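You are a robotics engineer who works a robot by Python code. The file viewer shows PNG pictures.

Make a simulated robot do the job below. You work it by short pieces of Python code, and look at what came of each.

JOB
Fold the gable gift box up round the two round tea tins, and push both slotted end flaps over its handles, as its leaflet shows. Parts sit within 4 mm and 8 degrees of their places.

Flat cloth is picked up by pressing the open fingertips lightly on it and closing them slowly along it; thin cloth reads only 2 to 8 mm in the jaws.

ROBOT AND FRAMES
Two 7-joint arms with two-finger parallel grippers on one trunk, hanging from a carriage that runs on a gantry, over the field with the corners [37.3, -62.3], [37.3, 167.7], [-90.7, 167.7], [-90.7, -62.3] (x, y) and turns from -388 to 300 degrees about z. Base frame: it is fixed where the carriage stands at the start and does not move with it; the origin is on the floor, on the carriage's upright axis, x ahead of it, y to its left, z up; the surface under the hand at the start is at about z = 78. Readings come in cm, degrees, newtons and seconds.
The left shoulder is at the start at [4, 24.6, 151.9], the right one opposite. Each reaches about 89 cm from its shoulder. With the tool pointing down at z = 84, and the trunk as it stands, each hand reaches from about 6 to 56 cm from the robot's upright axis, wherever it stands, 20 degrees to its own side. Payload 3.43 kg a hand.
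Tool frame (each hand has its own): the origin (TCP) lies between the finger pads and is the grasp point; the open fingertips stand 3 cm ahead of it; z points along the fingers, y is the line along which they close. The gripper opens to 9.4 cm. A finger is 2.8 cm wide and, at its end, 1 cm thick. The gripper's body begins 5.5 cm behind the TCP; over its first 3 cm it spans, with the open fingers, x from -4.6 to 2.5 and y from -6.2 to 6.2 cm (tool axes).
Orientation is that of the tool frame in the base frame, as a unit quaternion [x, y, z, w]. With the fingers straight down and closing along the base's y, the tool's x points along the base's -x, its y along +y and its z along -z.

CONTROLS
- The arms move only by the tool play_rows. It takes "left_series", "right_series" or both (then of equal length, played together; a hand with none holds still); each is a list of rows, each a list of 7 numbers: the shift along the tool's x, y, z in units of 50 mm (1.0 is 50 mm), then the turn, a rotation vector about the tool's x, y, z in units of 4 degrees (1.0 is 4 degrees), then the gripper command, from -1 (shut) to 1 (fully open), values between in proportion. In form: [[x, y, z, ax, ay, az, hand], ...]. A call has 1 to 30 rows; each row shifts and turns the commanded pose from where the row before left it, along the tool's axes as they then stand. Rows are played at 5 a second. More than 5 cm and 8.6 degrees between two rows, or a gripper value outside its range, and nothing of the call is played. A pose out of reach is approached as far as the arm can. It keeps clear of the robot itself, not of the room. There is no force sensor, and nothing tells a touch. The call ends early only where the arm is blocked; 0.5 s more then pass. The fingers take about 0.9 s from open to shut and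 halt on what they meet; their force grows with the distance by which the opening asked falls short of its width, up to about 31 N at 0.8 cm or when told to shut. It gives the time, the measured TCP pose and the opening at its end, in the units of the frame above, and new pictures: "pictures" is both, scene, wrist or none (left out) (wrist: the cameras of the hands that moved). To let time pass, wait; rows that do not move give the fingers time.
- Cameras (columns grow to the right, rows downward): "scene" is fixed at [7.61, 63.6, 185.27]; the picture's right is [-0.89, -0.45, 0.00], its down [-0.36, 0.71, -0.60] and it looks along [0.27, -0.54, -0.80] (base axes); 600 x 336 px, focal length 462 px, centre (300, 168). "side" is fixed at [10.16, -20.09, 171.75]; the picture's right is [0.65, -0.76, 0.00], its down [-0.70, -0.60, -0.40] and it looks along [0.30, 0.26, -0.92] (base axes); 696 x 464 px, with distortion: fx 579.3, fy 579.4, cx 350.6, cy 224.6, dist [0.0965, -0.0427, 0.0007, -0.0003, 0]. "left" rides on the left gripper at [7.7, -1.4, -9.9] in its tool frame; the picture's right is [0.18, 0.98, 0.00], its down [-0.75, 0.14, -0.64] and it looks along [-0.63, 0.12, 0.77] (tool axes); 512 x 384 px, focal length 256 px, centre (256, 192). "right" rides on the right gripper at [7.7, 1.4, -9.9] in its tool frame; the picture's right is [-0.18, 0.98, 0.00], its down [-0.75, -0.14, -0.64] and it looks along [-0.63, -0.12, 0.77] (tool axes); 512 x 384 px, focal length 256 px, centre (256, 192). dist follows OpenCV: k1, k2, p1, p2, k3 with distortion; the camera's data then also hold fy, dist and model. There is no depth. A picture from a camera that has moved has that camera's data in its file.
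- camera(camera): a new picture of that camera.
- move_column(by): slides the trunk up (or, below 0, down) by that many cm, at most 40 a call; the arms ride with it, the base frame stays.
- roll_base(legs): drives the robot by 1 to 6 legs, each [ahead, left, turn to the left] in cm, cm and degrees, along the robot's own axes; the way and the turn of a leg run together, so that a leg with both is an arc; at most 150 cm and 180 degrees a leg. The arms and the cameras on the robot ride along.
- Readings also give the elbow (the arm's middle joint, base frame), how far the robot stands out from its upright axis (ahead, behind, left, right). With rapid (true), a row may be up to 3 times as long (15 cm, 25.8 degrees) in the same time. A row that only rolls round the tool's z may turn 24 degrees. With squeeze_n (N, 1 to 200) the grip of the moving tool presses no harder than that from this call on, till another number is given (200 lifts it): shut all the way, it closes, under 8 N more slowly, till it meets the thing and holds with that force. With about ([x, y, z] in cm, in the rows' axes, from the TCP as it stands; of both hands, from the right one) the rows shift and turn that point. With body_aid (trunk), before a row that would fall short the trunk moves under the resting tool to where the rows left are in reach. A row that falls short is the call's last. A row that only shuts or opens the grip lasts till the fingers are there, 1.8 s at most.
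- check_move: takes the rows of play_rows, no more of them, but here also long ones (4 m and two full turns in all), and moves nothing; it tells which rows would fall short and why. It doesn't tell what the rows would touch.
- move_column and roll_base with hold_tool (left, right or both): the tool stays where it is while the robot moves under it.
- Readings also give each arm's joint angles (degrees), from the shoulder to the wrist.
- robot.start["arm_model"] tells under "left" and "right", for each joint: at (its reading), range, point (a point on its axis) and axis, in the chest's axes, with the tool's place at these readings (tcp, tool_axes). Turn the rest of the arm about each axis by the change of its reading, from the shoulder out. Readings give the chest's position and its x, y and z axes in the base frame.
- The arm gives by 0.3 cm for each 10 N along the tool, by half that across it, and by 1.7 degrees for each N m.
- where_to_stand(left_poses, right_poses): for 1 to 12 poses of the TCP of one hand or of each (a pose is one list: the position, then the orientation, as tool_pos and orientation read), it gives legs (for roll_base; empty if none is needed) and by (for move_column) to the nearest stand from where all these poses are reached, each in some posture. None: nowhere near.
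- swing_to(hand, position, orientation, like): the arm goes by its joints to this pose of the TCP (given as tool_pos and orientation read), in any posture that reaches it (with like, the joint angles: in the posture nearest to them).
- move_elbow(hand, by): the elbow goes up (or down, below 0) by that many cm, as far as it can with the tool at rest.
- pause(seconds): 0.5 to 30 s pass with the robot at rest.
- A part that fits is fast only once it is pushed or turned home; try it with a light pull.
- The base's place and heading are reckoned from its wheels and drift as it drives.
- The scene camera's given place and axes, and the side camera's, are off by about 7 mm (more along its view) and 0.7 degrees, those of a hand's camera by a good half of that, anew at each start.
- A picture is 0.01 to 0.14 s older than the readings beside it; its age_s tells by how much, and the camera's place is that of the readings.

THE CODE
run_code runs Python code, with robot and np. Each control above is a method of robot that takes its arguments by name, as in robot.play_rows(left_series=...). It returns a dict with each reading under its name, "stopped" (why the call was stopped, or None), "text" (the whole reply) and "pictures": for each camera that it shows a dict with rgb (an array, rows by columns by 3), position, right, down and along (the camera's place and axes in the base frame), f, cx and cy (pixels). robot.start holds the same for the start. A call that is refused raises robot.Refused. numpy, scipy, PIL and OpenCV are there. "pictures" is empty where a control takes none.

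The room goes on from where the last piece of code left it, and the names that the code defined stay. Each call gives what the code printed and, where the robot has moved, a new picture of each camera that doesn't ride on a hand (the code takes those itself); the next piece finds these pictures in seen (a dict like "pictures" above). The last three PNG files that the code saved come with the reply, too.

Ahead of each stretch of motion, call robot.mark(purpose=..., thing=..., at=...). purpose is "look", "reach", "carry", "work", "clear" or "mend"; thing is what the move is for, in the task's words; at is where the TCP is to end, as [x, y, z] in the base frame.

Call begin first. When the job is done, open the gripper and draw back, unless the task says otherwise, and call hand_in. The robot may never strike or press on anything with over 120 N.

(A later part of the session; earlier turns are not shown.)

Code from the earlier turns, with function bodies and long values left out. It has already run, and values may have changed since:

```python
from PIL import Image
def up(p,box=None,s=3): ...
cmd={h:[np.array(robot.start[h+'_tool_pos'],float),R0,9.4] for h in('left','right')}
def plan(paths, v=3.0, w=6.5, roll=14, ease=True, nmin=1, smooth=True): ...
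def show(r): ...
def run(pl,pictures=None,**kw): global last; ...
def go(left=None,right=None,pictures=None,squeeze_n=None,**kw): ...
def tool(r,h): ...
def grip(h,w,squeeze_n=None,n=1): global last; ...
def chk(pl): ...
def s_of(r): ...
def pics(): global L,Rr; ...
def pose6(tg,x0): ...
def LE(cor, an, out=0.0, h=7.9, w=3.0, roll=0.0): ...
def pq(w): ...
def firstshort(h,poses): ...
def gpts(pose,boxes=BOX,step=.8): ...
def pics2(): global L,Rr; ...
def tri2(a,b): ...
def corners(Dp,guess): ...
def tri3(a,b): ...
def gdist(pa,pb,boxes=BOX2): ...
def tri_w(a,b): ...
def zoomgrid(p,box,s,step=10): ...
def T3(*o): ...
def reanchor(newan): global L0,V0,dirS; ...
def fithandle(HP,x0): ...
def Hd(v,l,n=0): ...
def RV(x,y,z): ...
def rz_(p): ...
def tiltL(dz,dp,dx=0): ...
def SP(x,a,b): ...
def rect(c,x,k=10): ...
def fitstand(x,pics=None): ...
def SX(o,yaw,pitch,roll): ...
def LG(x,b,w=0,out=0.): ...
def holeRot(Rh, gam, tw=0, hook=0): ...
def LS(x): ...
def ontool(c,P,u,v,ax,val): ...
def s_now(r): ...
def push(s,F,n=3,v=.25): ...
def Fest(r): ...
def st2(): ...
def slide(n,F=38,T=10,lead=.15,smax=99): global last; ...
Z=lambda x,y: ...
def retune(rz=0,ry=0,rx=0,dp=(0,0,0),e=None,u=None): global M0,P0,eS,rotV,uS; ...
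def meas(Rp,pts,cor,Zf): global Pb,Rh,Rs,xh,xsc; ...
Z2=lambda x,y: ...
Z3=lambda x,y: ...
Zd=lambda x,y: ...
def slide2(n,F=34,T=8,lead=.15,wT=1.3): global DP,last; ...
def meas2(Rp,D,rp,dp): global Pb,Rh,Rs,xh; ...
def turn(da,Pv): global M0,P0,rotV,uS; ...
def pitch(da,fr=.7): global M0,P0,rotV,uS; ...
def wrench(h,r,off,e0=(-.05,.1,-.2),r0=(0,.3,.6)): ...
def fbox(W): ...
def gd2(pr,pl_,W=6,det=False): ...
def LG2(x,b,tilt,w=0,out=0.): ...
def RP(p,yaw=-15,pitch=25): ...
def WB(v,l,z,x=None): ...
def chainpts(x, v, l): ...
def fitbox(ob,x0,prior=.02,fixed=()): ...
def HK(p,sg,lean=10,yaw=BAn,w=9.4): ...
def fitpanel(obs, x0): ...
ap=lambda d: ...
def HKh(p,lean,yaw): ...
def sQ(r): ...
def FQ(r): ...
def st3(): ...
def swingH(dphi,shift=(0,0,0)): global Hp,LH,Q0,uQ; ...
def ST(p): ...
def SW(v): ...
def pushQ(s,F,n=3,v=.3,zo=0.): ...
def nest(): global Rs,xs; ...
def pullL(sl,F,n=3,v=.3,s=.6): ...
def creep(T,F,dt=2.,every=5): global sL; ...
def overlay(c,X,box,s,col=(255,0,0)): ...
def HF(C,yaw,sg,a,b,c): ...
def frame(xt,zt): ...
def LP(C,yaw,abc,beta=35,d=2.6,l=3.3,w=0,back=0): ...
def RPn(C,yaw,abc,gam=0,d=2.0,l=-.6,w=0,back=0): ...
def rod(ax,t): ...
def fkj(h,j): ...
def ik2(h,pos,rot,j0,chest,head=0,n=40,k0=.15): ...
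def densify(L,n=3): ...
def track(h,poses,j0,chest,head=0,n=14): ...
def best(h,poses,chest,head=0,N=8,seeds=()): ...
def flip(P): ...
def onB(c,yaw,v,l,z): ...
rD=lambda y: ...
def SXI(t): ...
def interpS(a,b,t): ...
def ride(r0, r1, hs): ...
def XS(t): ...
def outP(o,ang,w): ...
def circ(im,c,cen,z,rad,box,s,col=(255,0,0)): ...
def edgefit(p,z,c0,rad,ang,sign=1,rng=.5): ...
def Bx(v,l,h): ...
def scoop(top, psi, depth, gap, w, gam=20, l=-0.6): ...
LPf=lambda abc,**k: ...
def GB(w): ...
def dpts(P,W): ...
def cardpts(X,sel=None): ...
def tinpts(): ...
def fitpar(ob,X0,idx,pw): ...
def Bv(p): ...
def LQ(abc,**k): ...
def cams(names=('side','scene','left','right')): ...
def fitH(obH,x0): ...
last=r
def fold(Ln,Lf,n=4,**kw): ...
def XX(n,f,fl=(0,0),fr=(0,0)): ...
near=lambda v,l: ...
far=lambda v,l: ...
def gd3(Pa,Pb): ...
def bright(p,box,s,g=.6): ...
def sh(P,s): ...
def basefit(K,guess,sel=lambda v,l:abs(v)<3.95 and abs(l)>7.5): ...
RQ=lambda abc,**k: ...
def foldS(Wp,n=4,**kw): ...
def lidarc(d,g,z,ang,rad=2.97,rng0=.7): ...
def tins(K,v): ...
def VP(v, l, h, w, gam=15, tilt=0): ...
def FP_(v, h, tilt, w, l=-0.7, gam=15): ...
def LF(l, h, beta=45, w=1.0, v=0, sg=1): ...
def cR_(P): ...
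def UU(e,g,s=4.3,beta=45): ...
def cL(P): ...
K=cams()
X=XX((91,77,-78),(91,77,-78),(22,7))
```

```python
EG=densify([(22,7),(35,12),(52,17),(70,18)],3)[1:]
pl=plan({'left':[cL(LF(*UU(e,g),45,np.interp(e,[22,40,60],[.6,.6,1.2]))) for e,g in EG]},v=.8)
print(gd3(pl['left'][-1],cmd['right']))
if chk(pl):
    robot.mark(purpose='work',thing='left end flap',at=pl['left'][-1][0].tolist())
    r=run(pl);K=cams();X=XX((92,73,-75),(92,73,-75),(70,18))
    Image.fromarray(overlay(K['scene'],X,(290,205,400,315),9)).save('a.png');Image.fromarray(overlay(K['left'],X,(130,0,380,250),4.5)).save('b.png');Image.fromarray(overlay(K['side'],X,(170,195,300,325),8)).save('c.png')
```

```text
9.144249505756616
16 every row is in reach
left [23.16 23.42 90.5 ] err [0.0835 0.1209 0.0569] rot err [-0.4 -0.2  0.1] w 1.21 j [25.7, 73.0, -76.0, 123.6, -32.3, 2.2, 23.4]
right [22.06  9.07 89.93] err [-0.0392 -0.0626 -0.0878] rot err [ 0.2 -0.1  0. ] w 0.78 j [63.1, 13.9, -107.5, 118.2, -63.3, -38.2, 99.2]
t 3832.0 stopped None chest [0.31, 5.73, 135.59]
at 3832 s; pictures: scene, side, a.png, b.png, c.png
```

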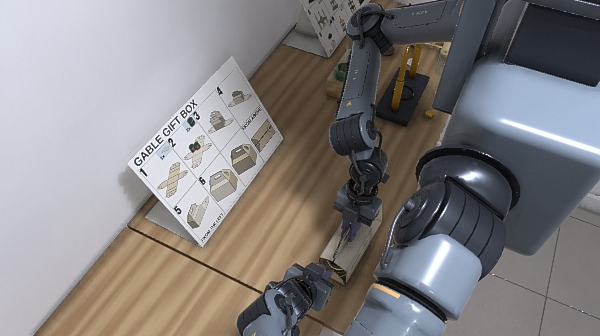

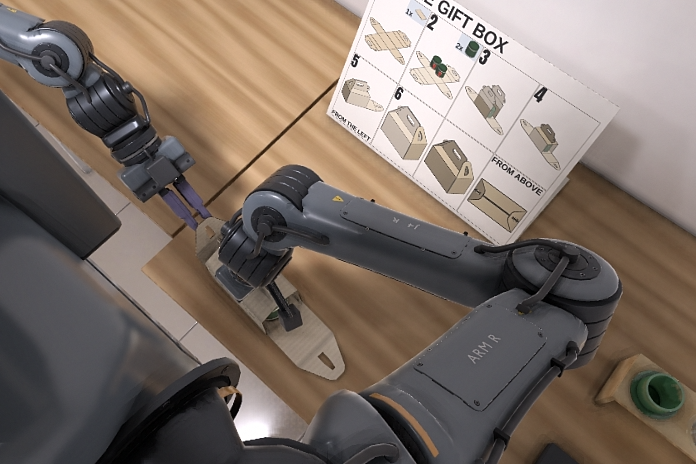

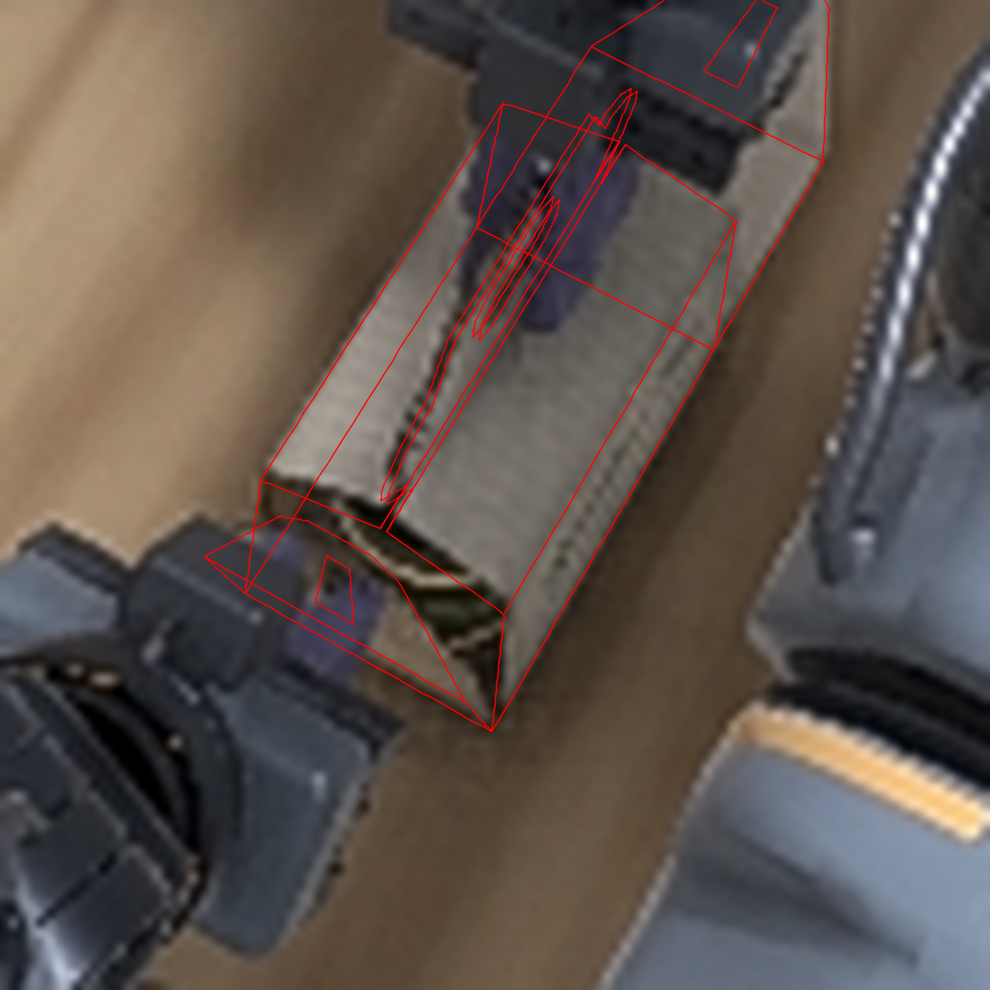

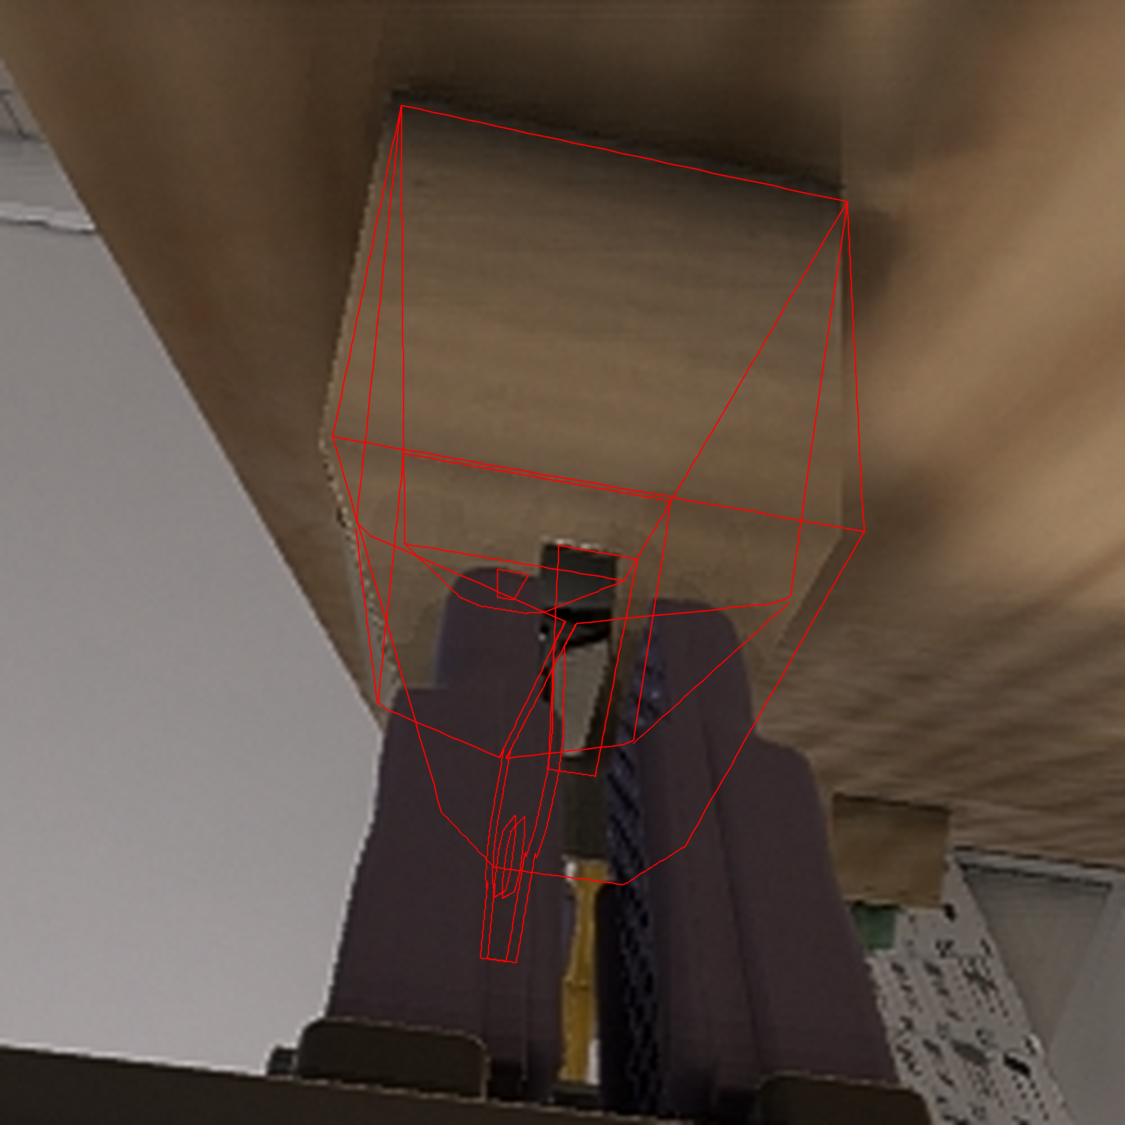

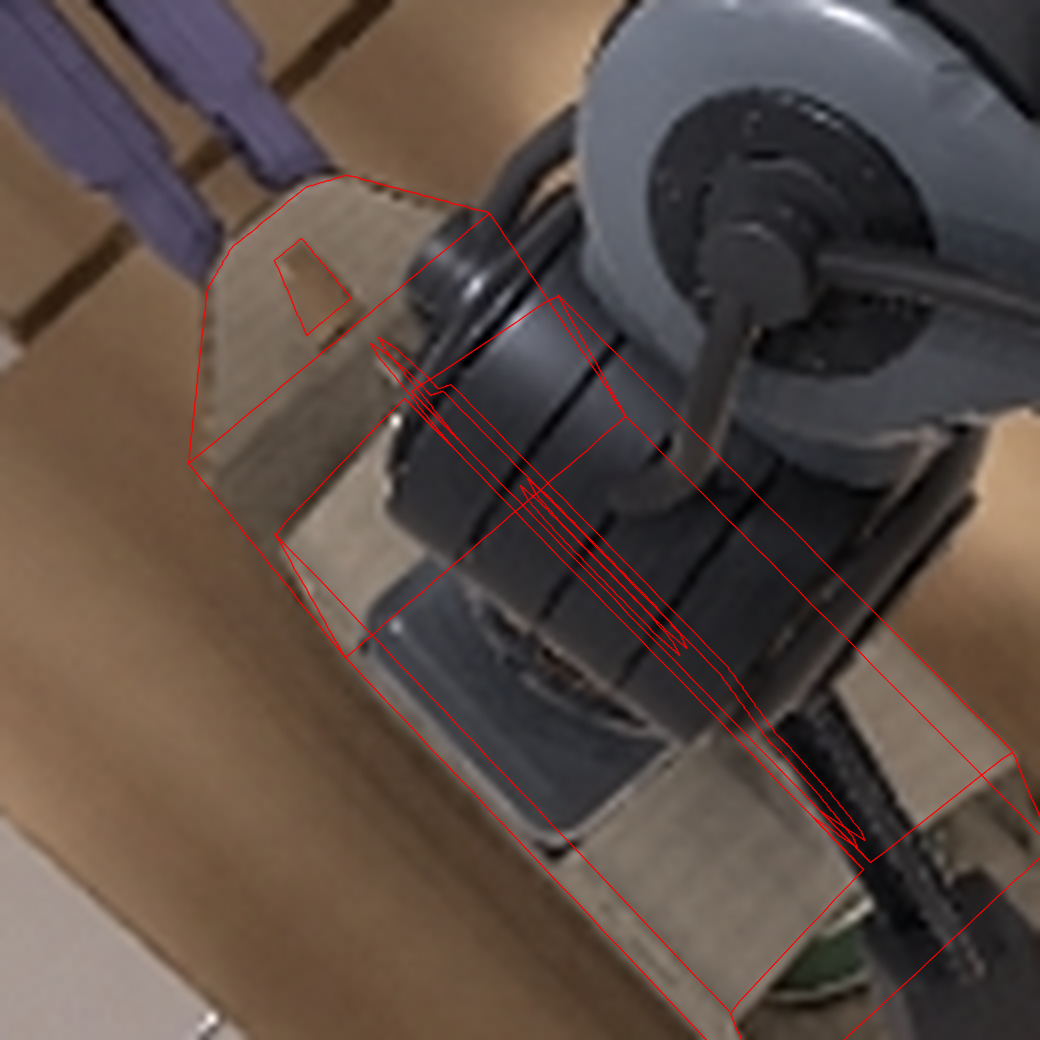

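```python
def cL(P): return [P[0]-[.27,0.05,.08],P[1],P[2]]
robot.mark(purpose='work',thing='left end flap',at=LF(*UU(79,20))[0].tolist())
r=go(left=[cL(LF(*UU(79,20),45,1.2))],right=[cR_(VP(0,-.7,8.05,0))],v=.25)
K=cams();X=XX((90.5,84,-84.5),(90.5,84,-84.5),(79,20))
Image.fromarray(overlay(K['right'],X,(130,0,350,220),5)).save('a.png');Image.fromarray(bright(K['left'],(150,20,360,230),5,.6)).save('b.png');Image.fromarray(overlay(K['side'],X,(170,195,350,385),5.5)).save('c.png')
```

```text
left [23.17 21.43 90.66] err [ 0.2466  0.1058 -0.0627] rot err [-0.4 -0.2  0.1] w 1.21 j [27.7, 70.8, -78.3, 124.7, -31.8, -0.7, 25.0]
right [22.19  9.02 89.18] err [ 0.0908 -0.1126  0.0122] rot err [0.2 0.  0.1] w 0.78 j [62.2, 14.2, -108.1, 116.8, -61.6, -38.6, 97.0]
t 3834.5 stopped None chest [0.21, 5.78, 135.82]
at 3834 s; pictures: scene, side, a.png, b.png, c.png
```

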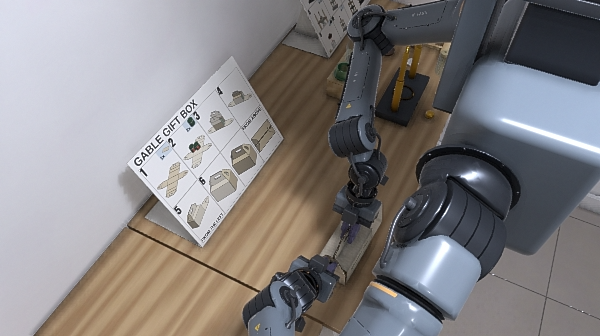

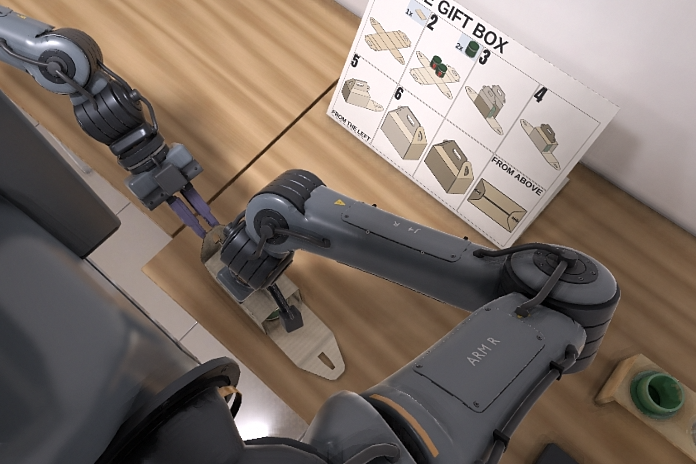

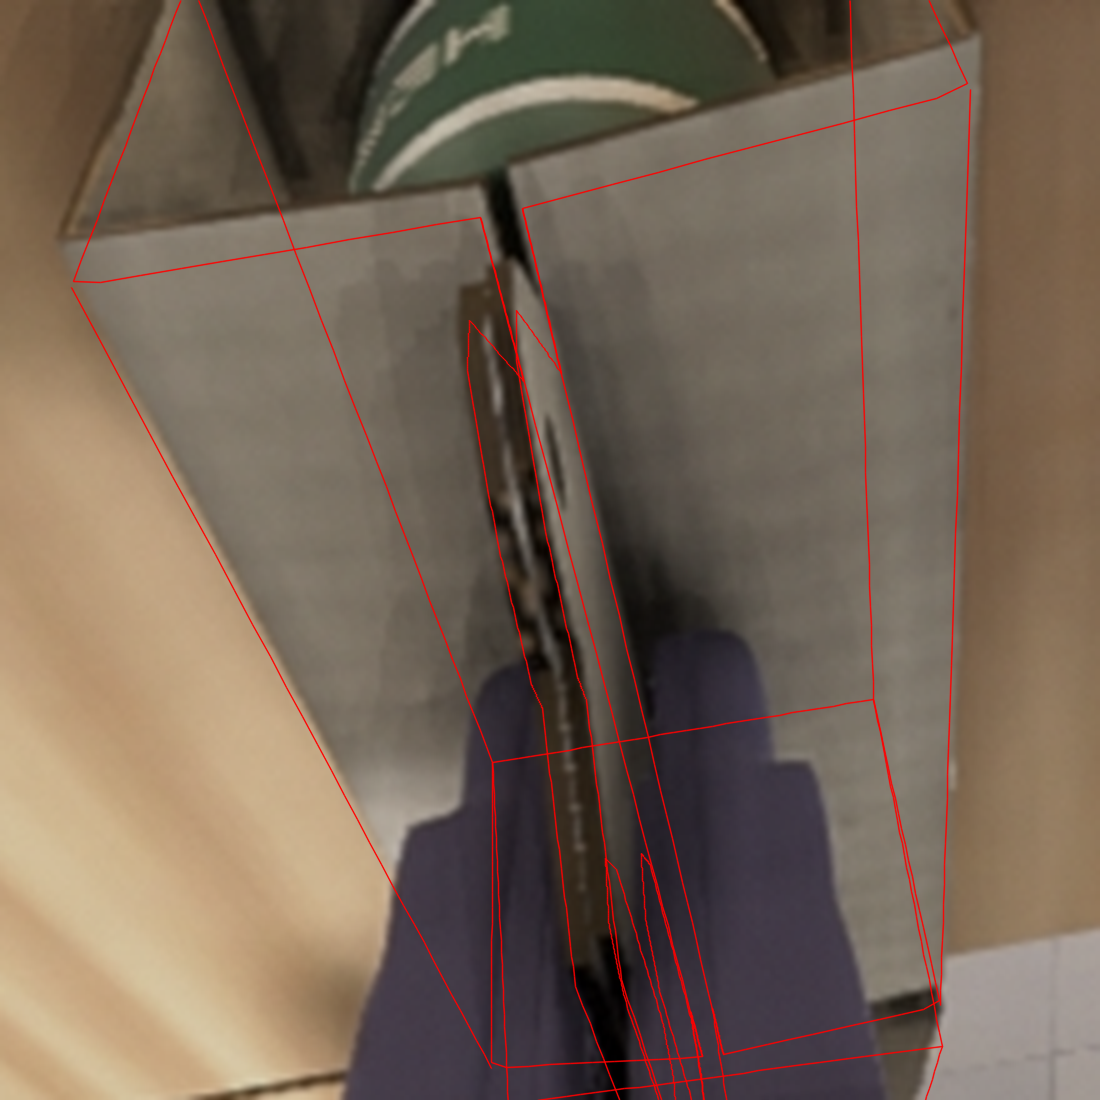

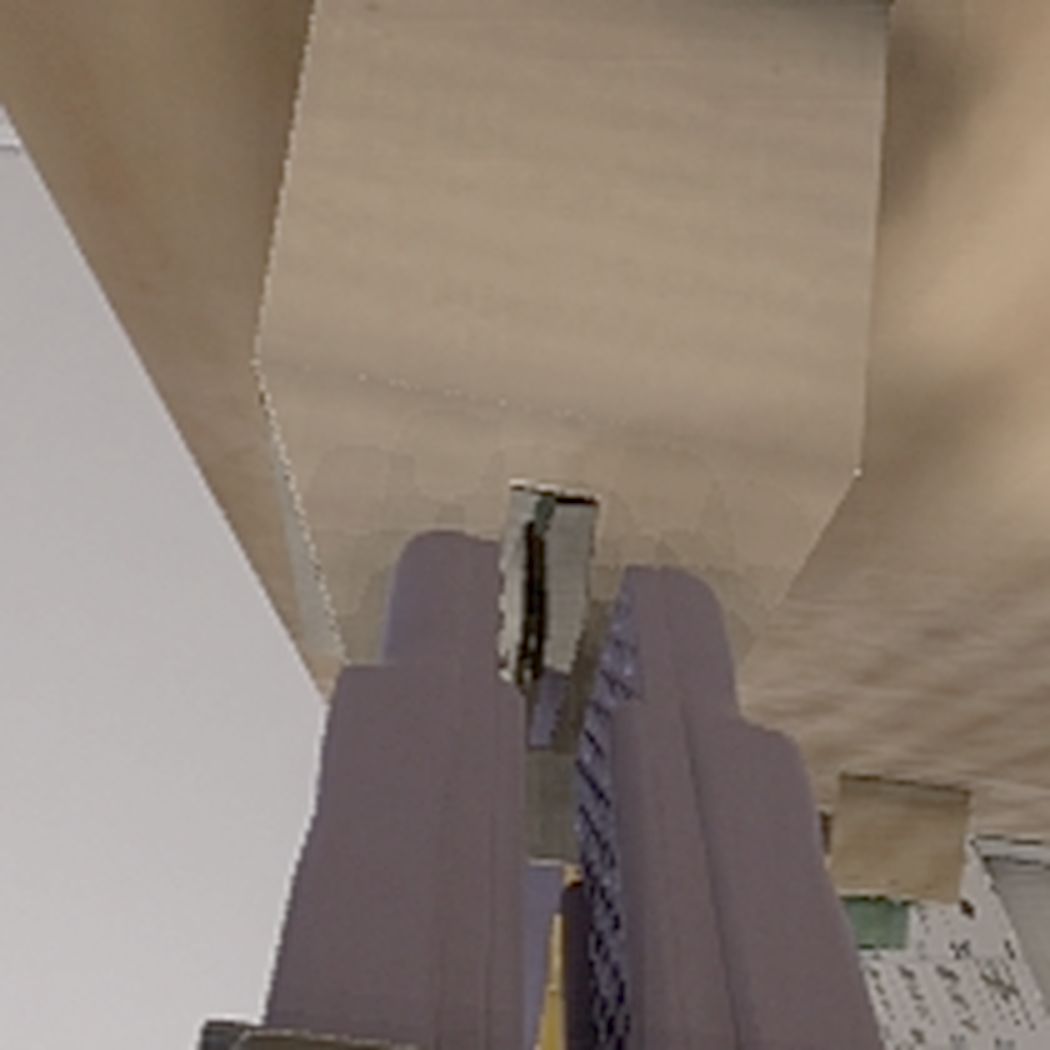

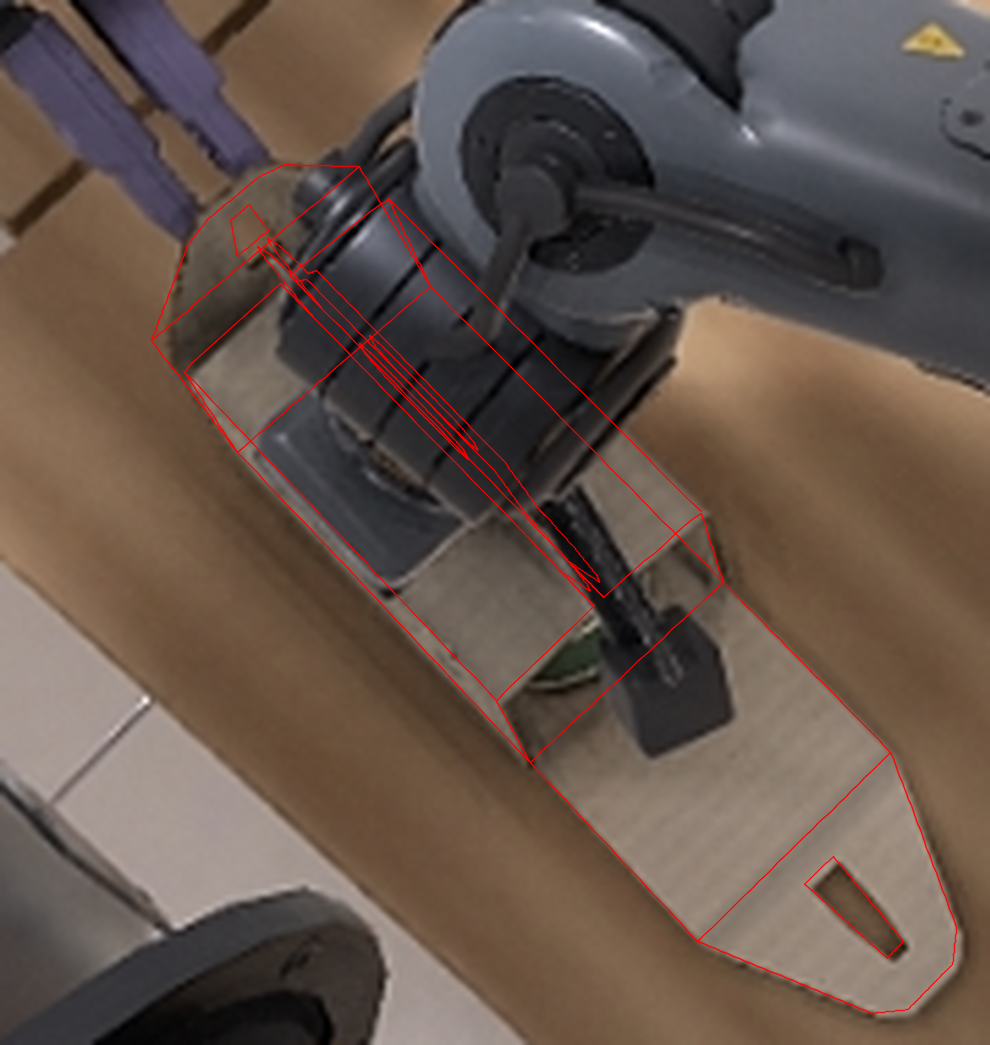

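```python
robot.mark(purpose='work',thing='left end flap over the handles',at=LF(*UU(90,29))[0].tolist())
r=go(left=[cL(LF(*UU(84,22),45,1.2)),cL(LF(*UU(88,23),45,1.2))],right=[cR_(VP(0,-.7,7.7,0)),cR_(VP(0,-.7,7.62,0))],v=.2)
def look(e,g,a=(90,90,-90)):
    global K,X
    K=cams();X=XX(a,a,(e,g))
    Image.fromarray(overlay(K['scene'],X,(300,205,390,300),11)).save('a.png');Image.fromarray(bright(K['left'],(150,20,360,230),5,.6)).save('b.png');Image.fromarray(bright(K['side'],(185,205,265,285),12,.8)).save('c.png')
look(88,23)
```

```text
left [22.92 19.43 90.71] err [0.1566 0.1155 0.0657] rot err [-0.4 -0.2  0.1] w 1.22 j [27.6, 67.9, -78.3, 125.0, -32.2, -3.8, 26.2]
right [22.26  9.11 88.81] err [ 0.1608 -0.0226  0.0722] rot err [0.2 0.  0.1] w 0.78 j [61.8, 14.3, -108.4, 116.3, -60.9, -38.8, 96.0]
t 3837.4 stopped None chest [0.21, 5.79, 135.82]
at 3837 s; pictures: scene, side, a.png, b.png, c.png
```

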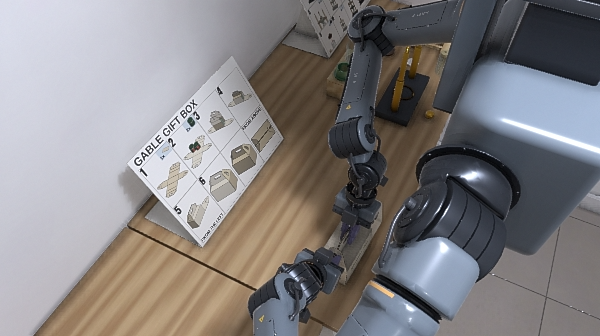

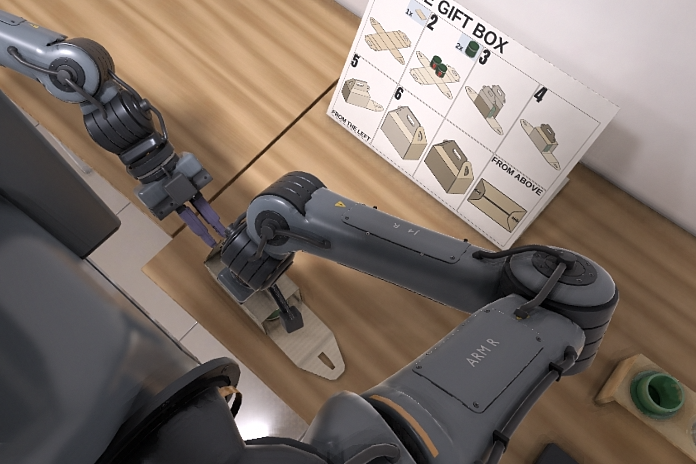

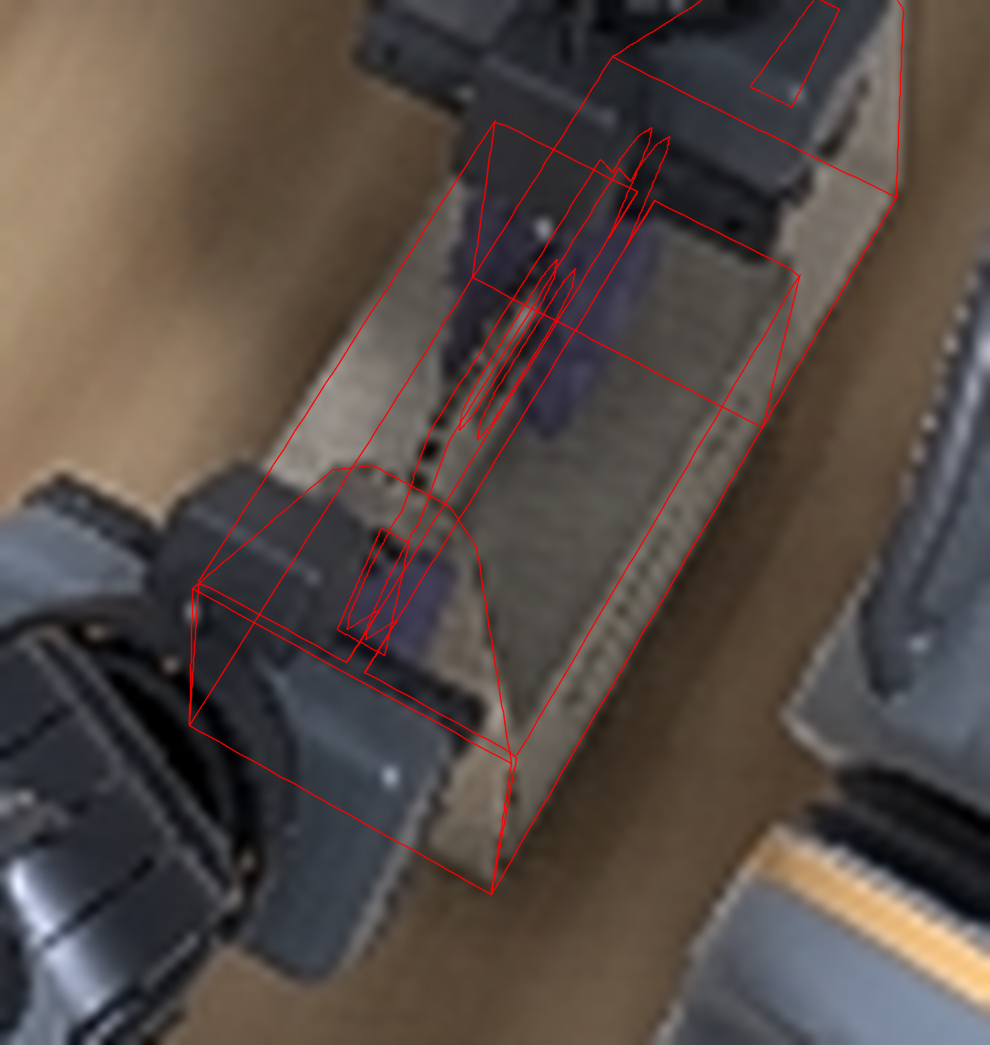

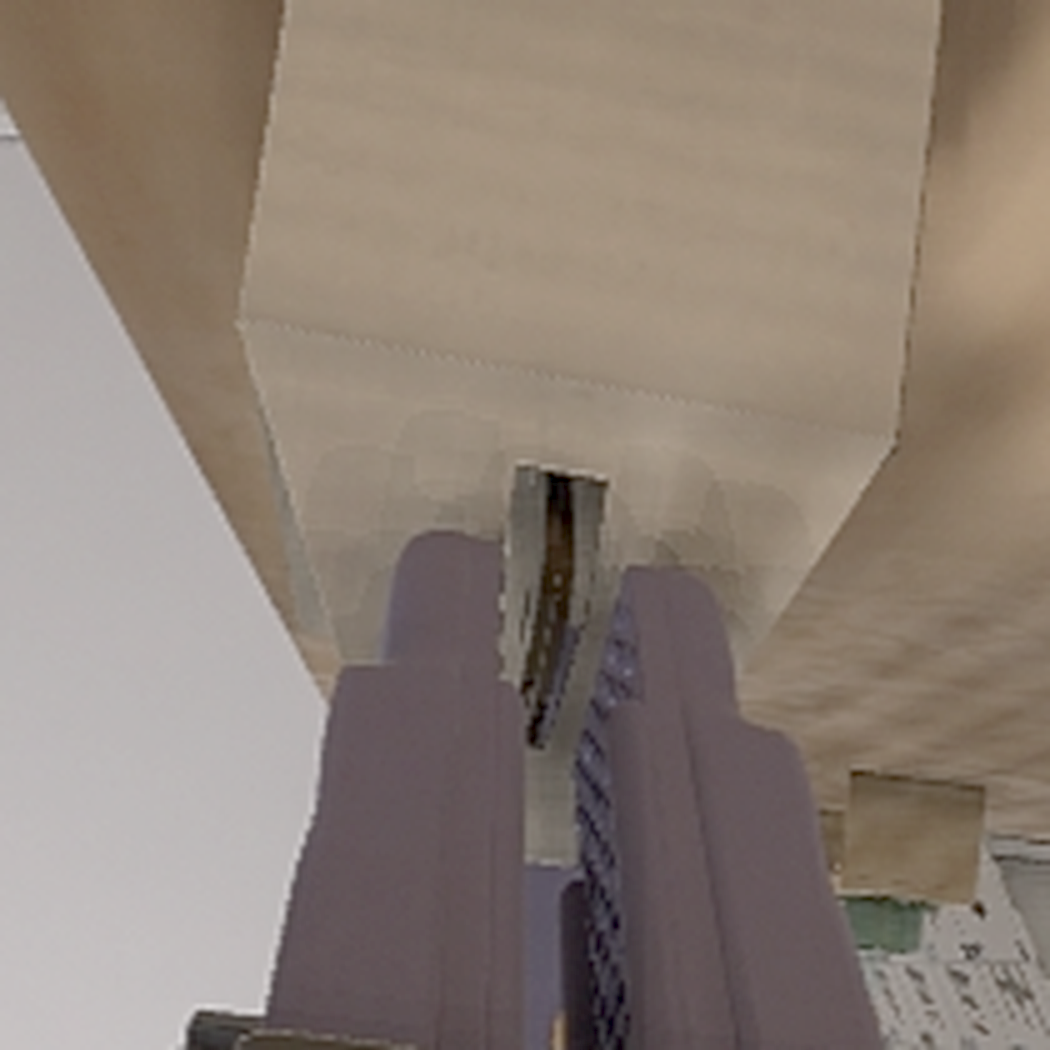

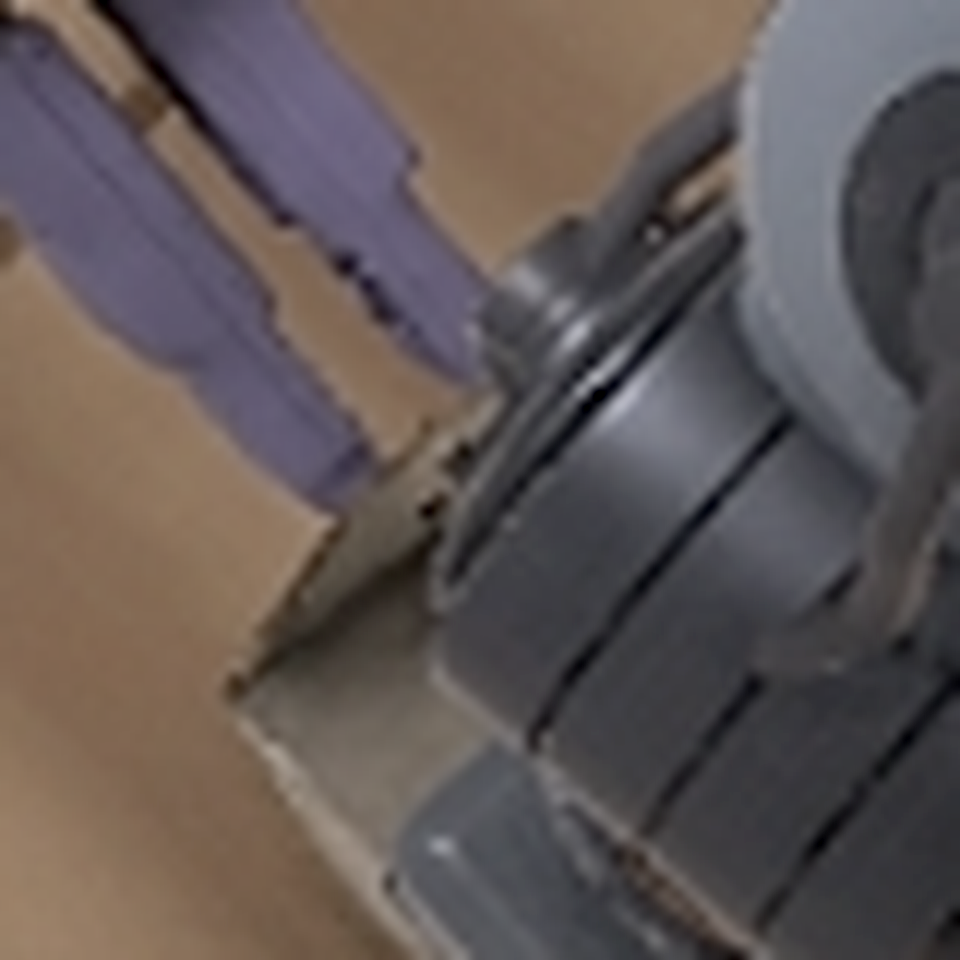

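```python
r=go(left=[cL(LF(*UU(89,25),45,1.2)),cL(LF(*UU(90,28),45,1.2))],right=[cR_(VP(0,-.7,7.42,0)),cR_(VP(0,-.7,7.38,0))],v=.15)
r=go(left=[cL(LF(*UU(90,31),45,1.2))],v=.12)
look(90,30)
```

```text
left [22.89 18.77 90.5 ] err [0.1852 0.1924 0.0556] rot err [-0.4 -0.1 -0.1] w 1.21 j [27.4, 66.8, -78.4, 124.8, -32.2, -4.6, 26.4]
right [22.25  9.07 88.69] err [ 0.1508 -0.0626  0.1922] rot err [ 0.4 -0.1 -0. ] w 0.78 j [61.6, 14.4, -108.5, 116.0, -60.5, -38.9, 95.5]
t 3838.9 stopped None chest [0.21, 5.79, 135.83]
left [22.88 18.86 90.4 ] err [0.191  0.4808 0.061 ] rot err [-0.3 -0.  -0.2] w 1.21 j [27.4, 66.6, -78.4, 124.7, -32.2, -4.7, 26.4]
right [22.26  9.06 88.68] err [ 0.1608 -0.0726  0.1822] rot err [ 0.3 -0.1 -0.1] w 0.78 j [61.6, 14.4, -108.5, 116.0, -60.5, -38.9, 95.5]
t 3839.9 stopped None chest [0.21, 5.81, 135.82]
at 3840 s; pictures: scene, side, a.png, b.png, c.png
```

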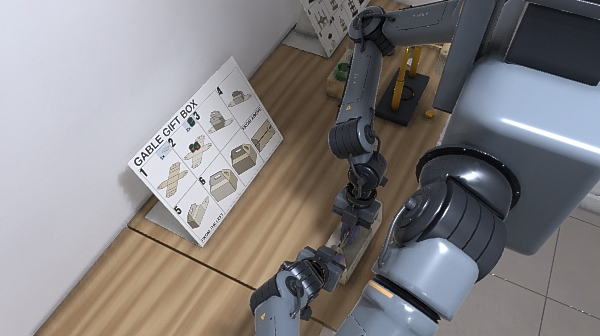

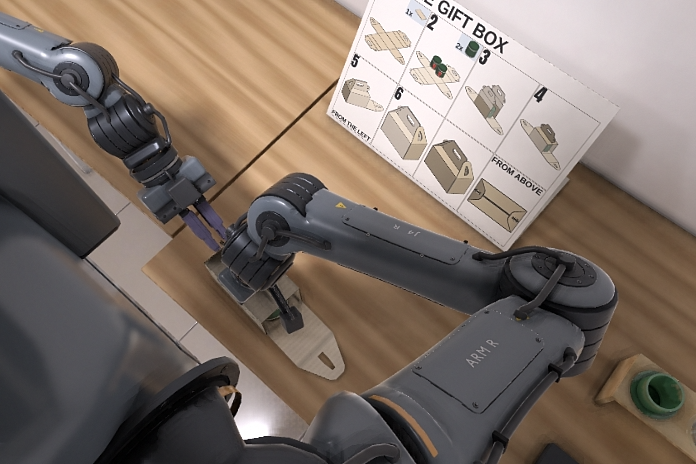

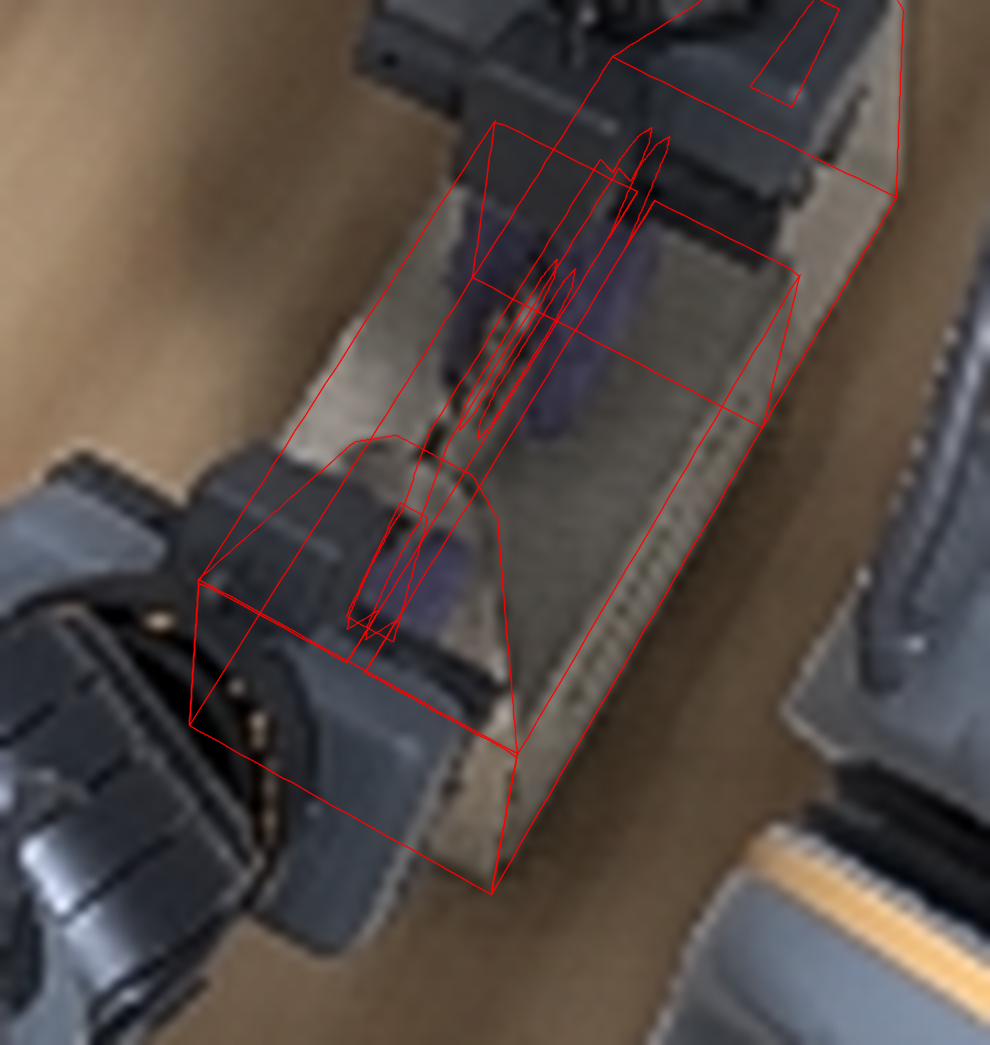

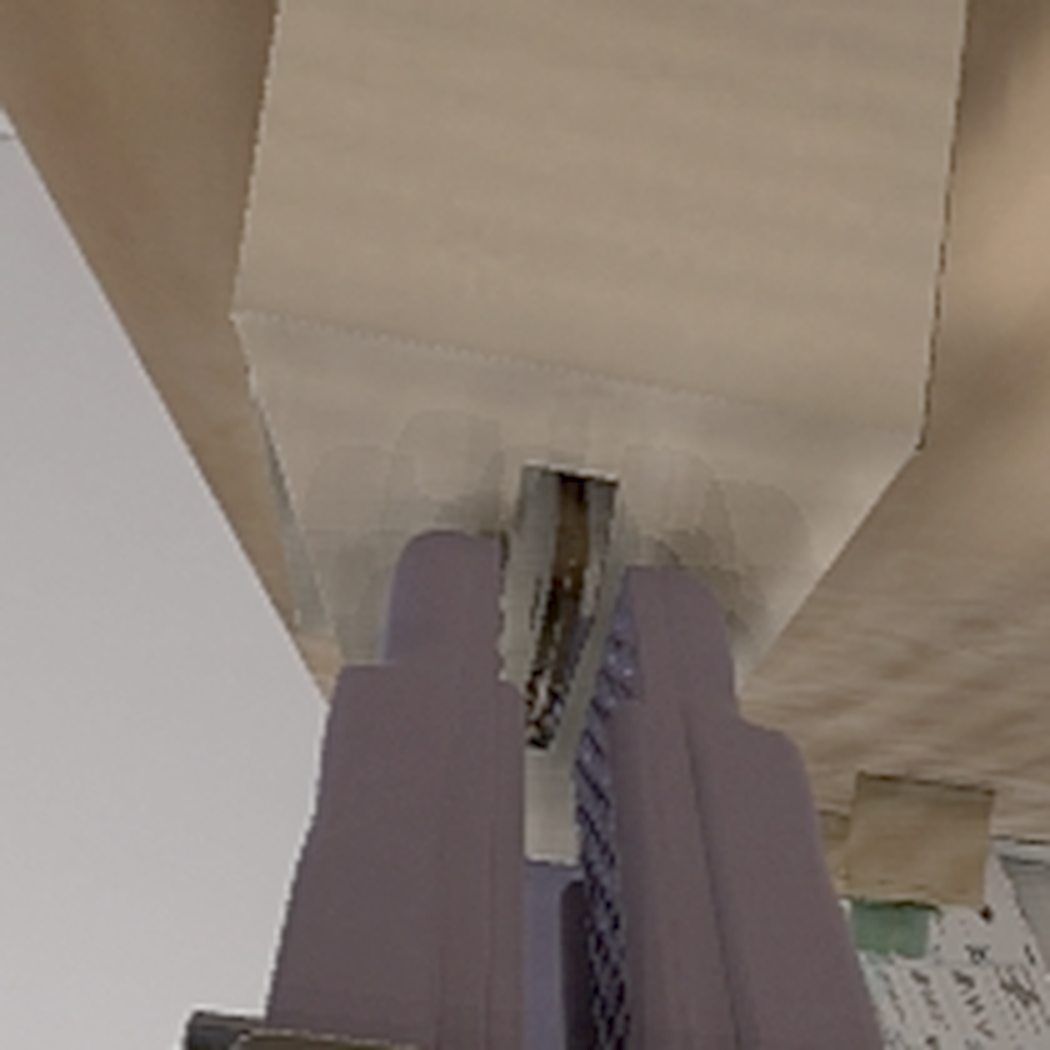

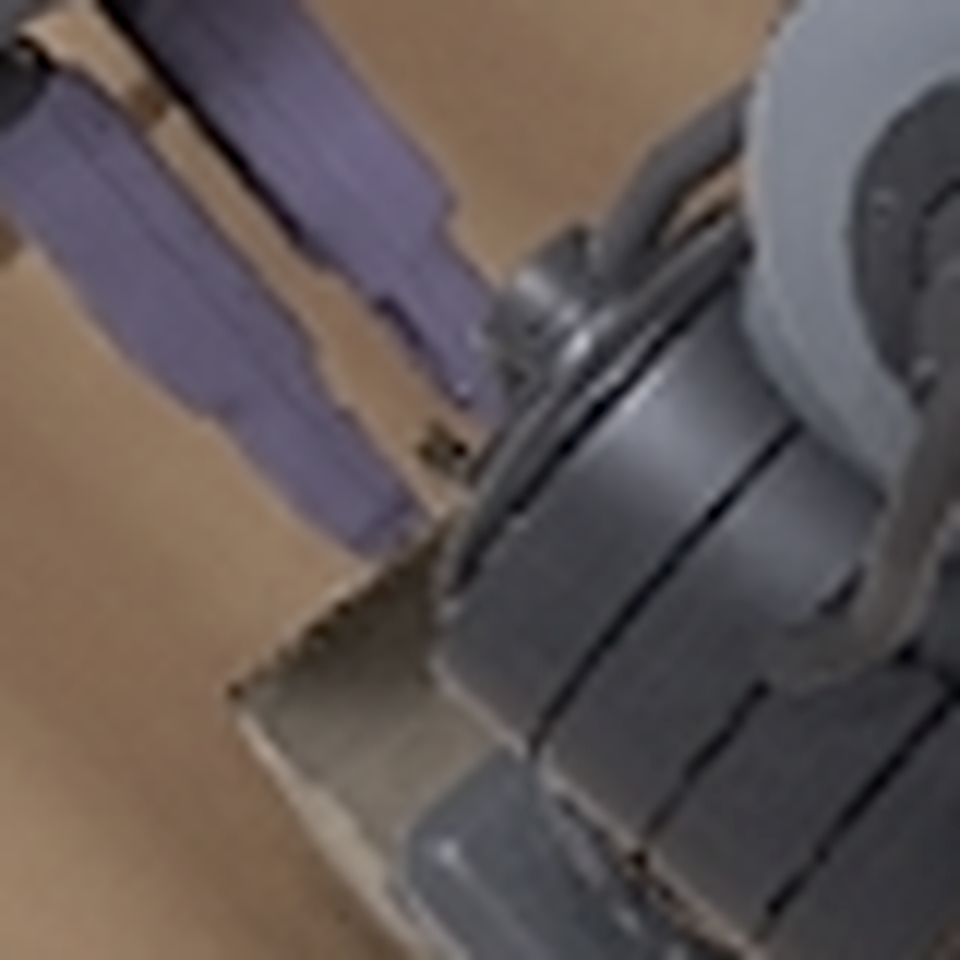

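```python
K=cams()
Image.fromarray(bright(K['scene'],(290,190,400,310),8,.8)).save('a.png')
Image.fromarray(bright(K['left'],(0,0,512,384),2,.6)).save('b.png')
Image.fromarray(bright(K['right'],(0,0,512,384),2,.6)).save('c.png')
show(last); print(Bv(tool(last,'left')[0]),Bv(tool(last,'right')[0]))
```

```text
left [22.88 18.86 90.4 ] err [0.191  0.4808 0.061 ] rot err [-0.3 -0.  -0.2] w 1.21 j [27.4, 66.6, -78.4, 124.7, -32.2, -4.7, 26.4]
right [22.26  9.06 88.68] err [ 0.1608 -0.0726  0.1822] rot err [ 0.3 -0.1 -0.1] w 0.78 j [61.6, 14.4, -108.5, 116.0, -60.5, -38.9, 95.5]
t 3839.9 stopped None chest [0.21, 5.81, 135.82]
[-0.1129  8.2727 12.18  ] [ 0.0465 -1.5456 10.46  ]
at 3840 s; pictures: a.png, b.png, c.png
```

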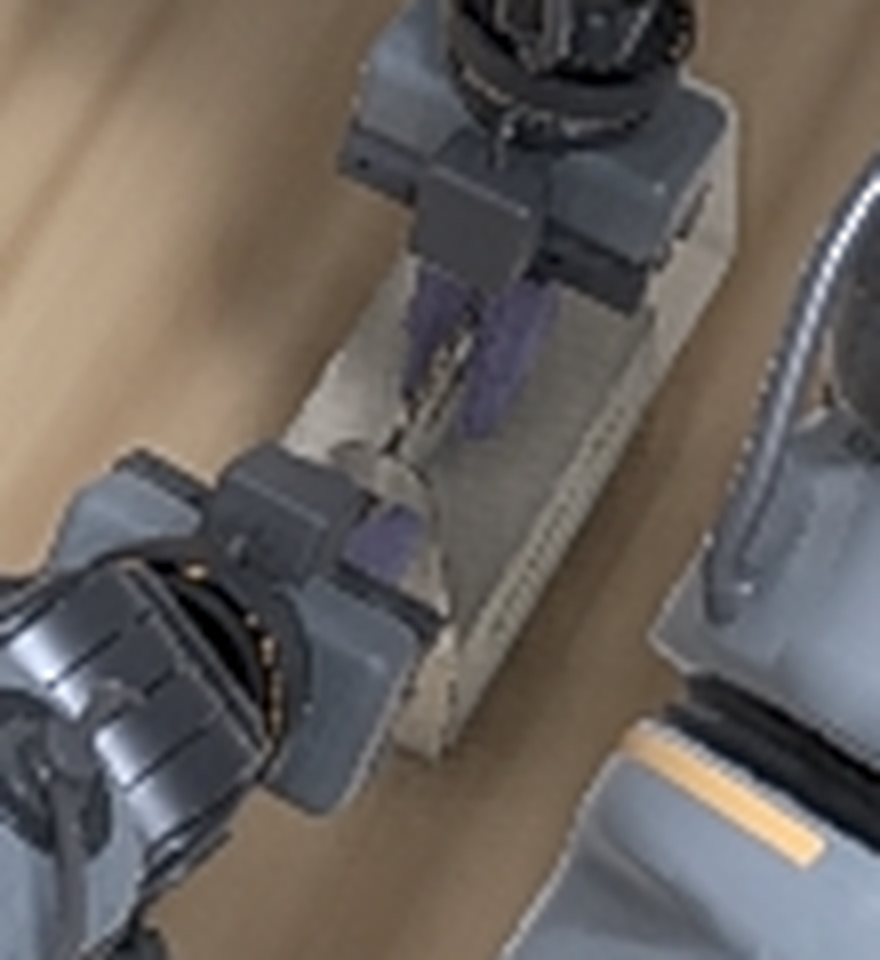

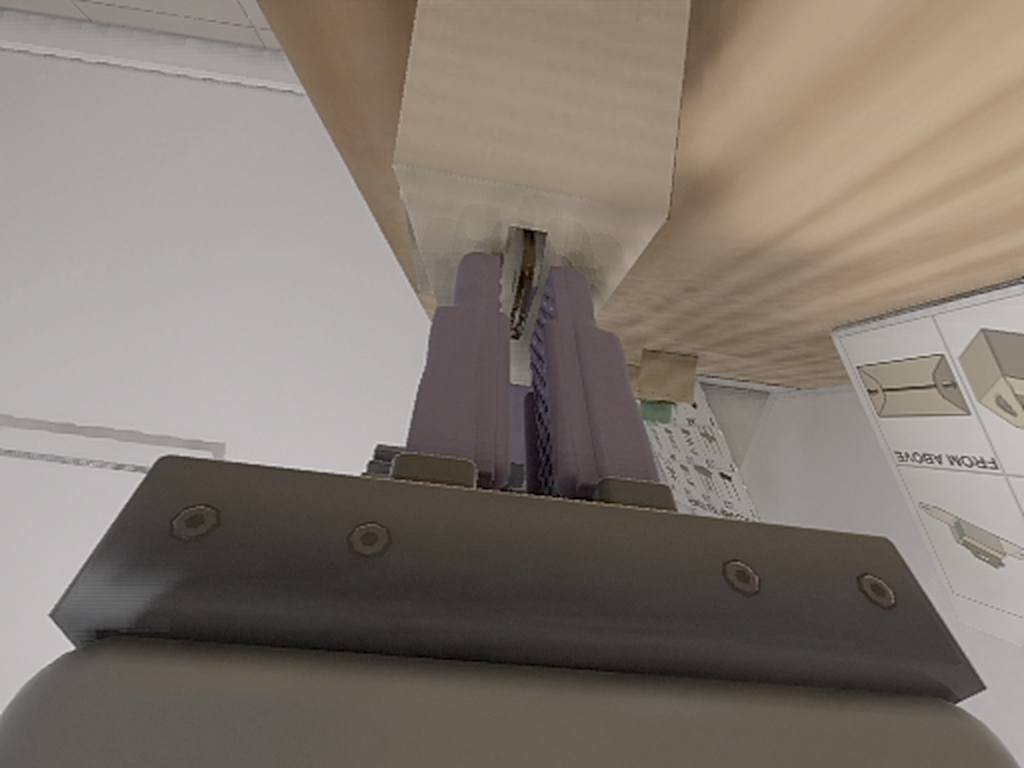

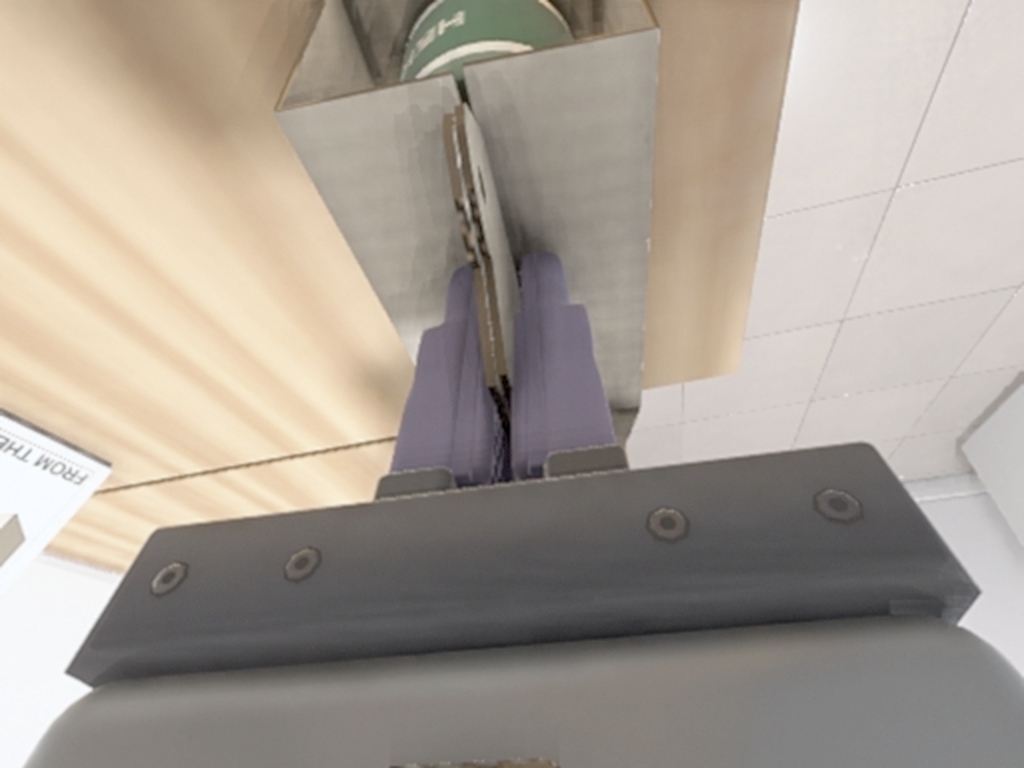

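```python
a=(90,90,-90)
ims=[overlay(K['scene'],XX(a,a,(90,g)),(315,225,365,290),8) for g in (22,29)]
Image.fromarray(np.hstack(ims+[np.array(up(K['scene'],(315,225,365,290),8))])).save('a.png')
Image.fromarray(np.hstack([overlay(K['left'],XX(a,a,(90,g)),(190,60,345,200),4) for g in (22,29)])).save('b.png')
Image.fromarray(bright(K['side'],(150,180,350,330),5,.8)).save('c.png')
```

```text
at 3840 s; pictures: a.png, b.png, c.png
```

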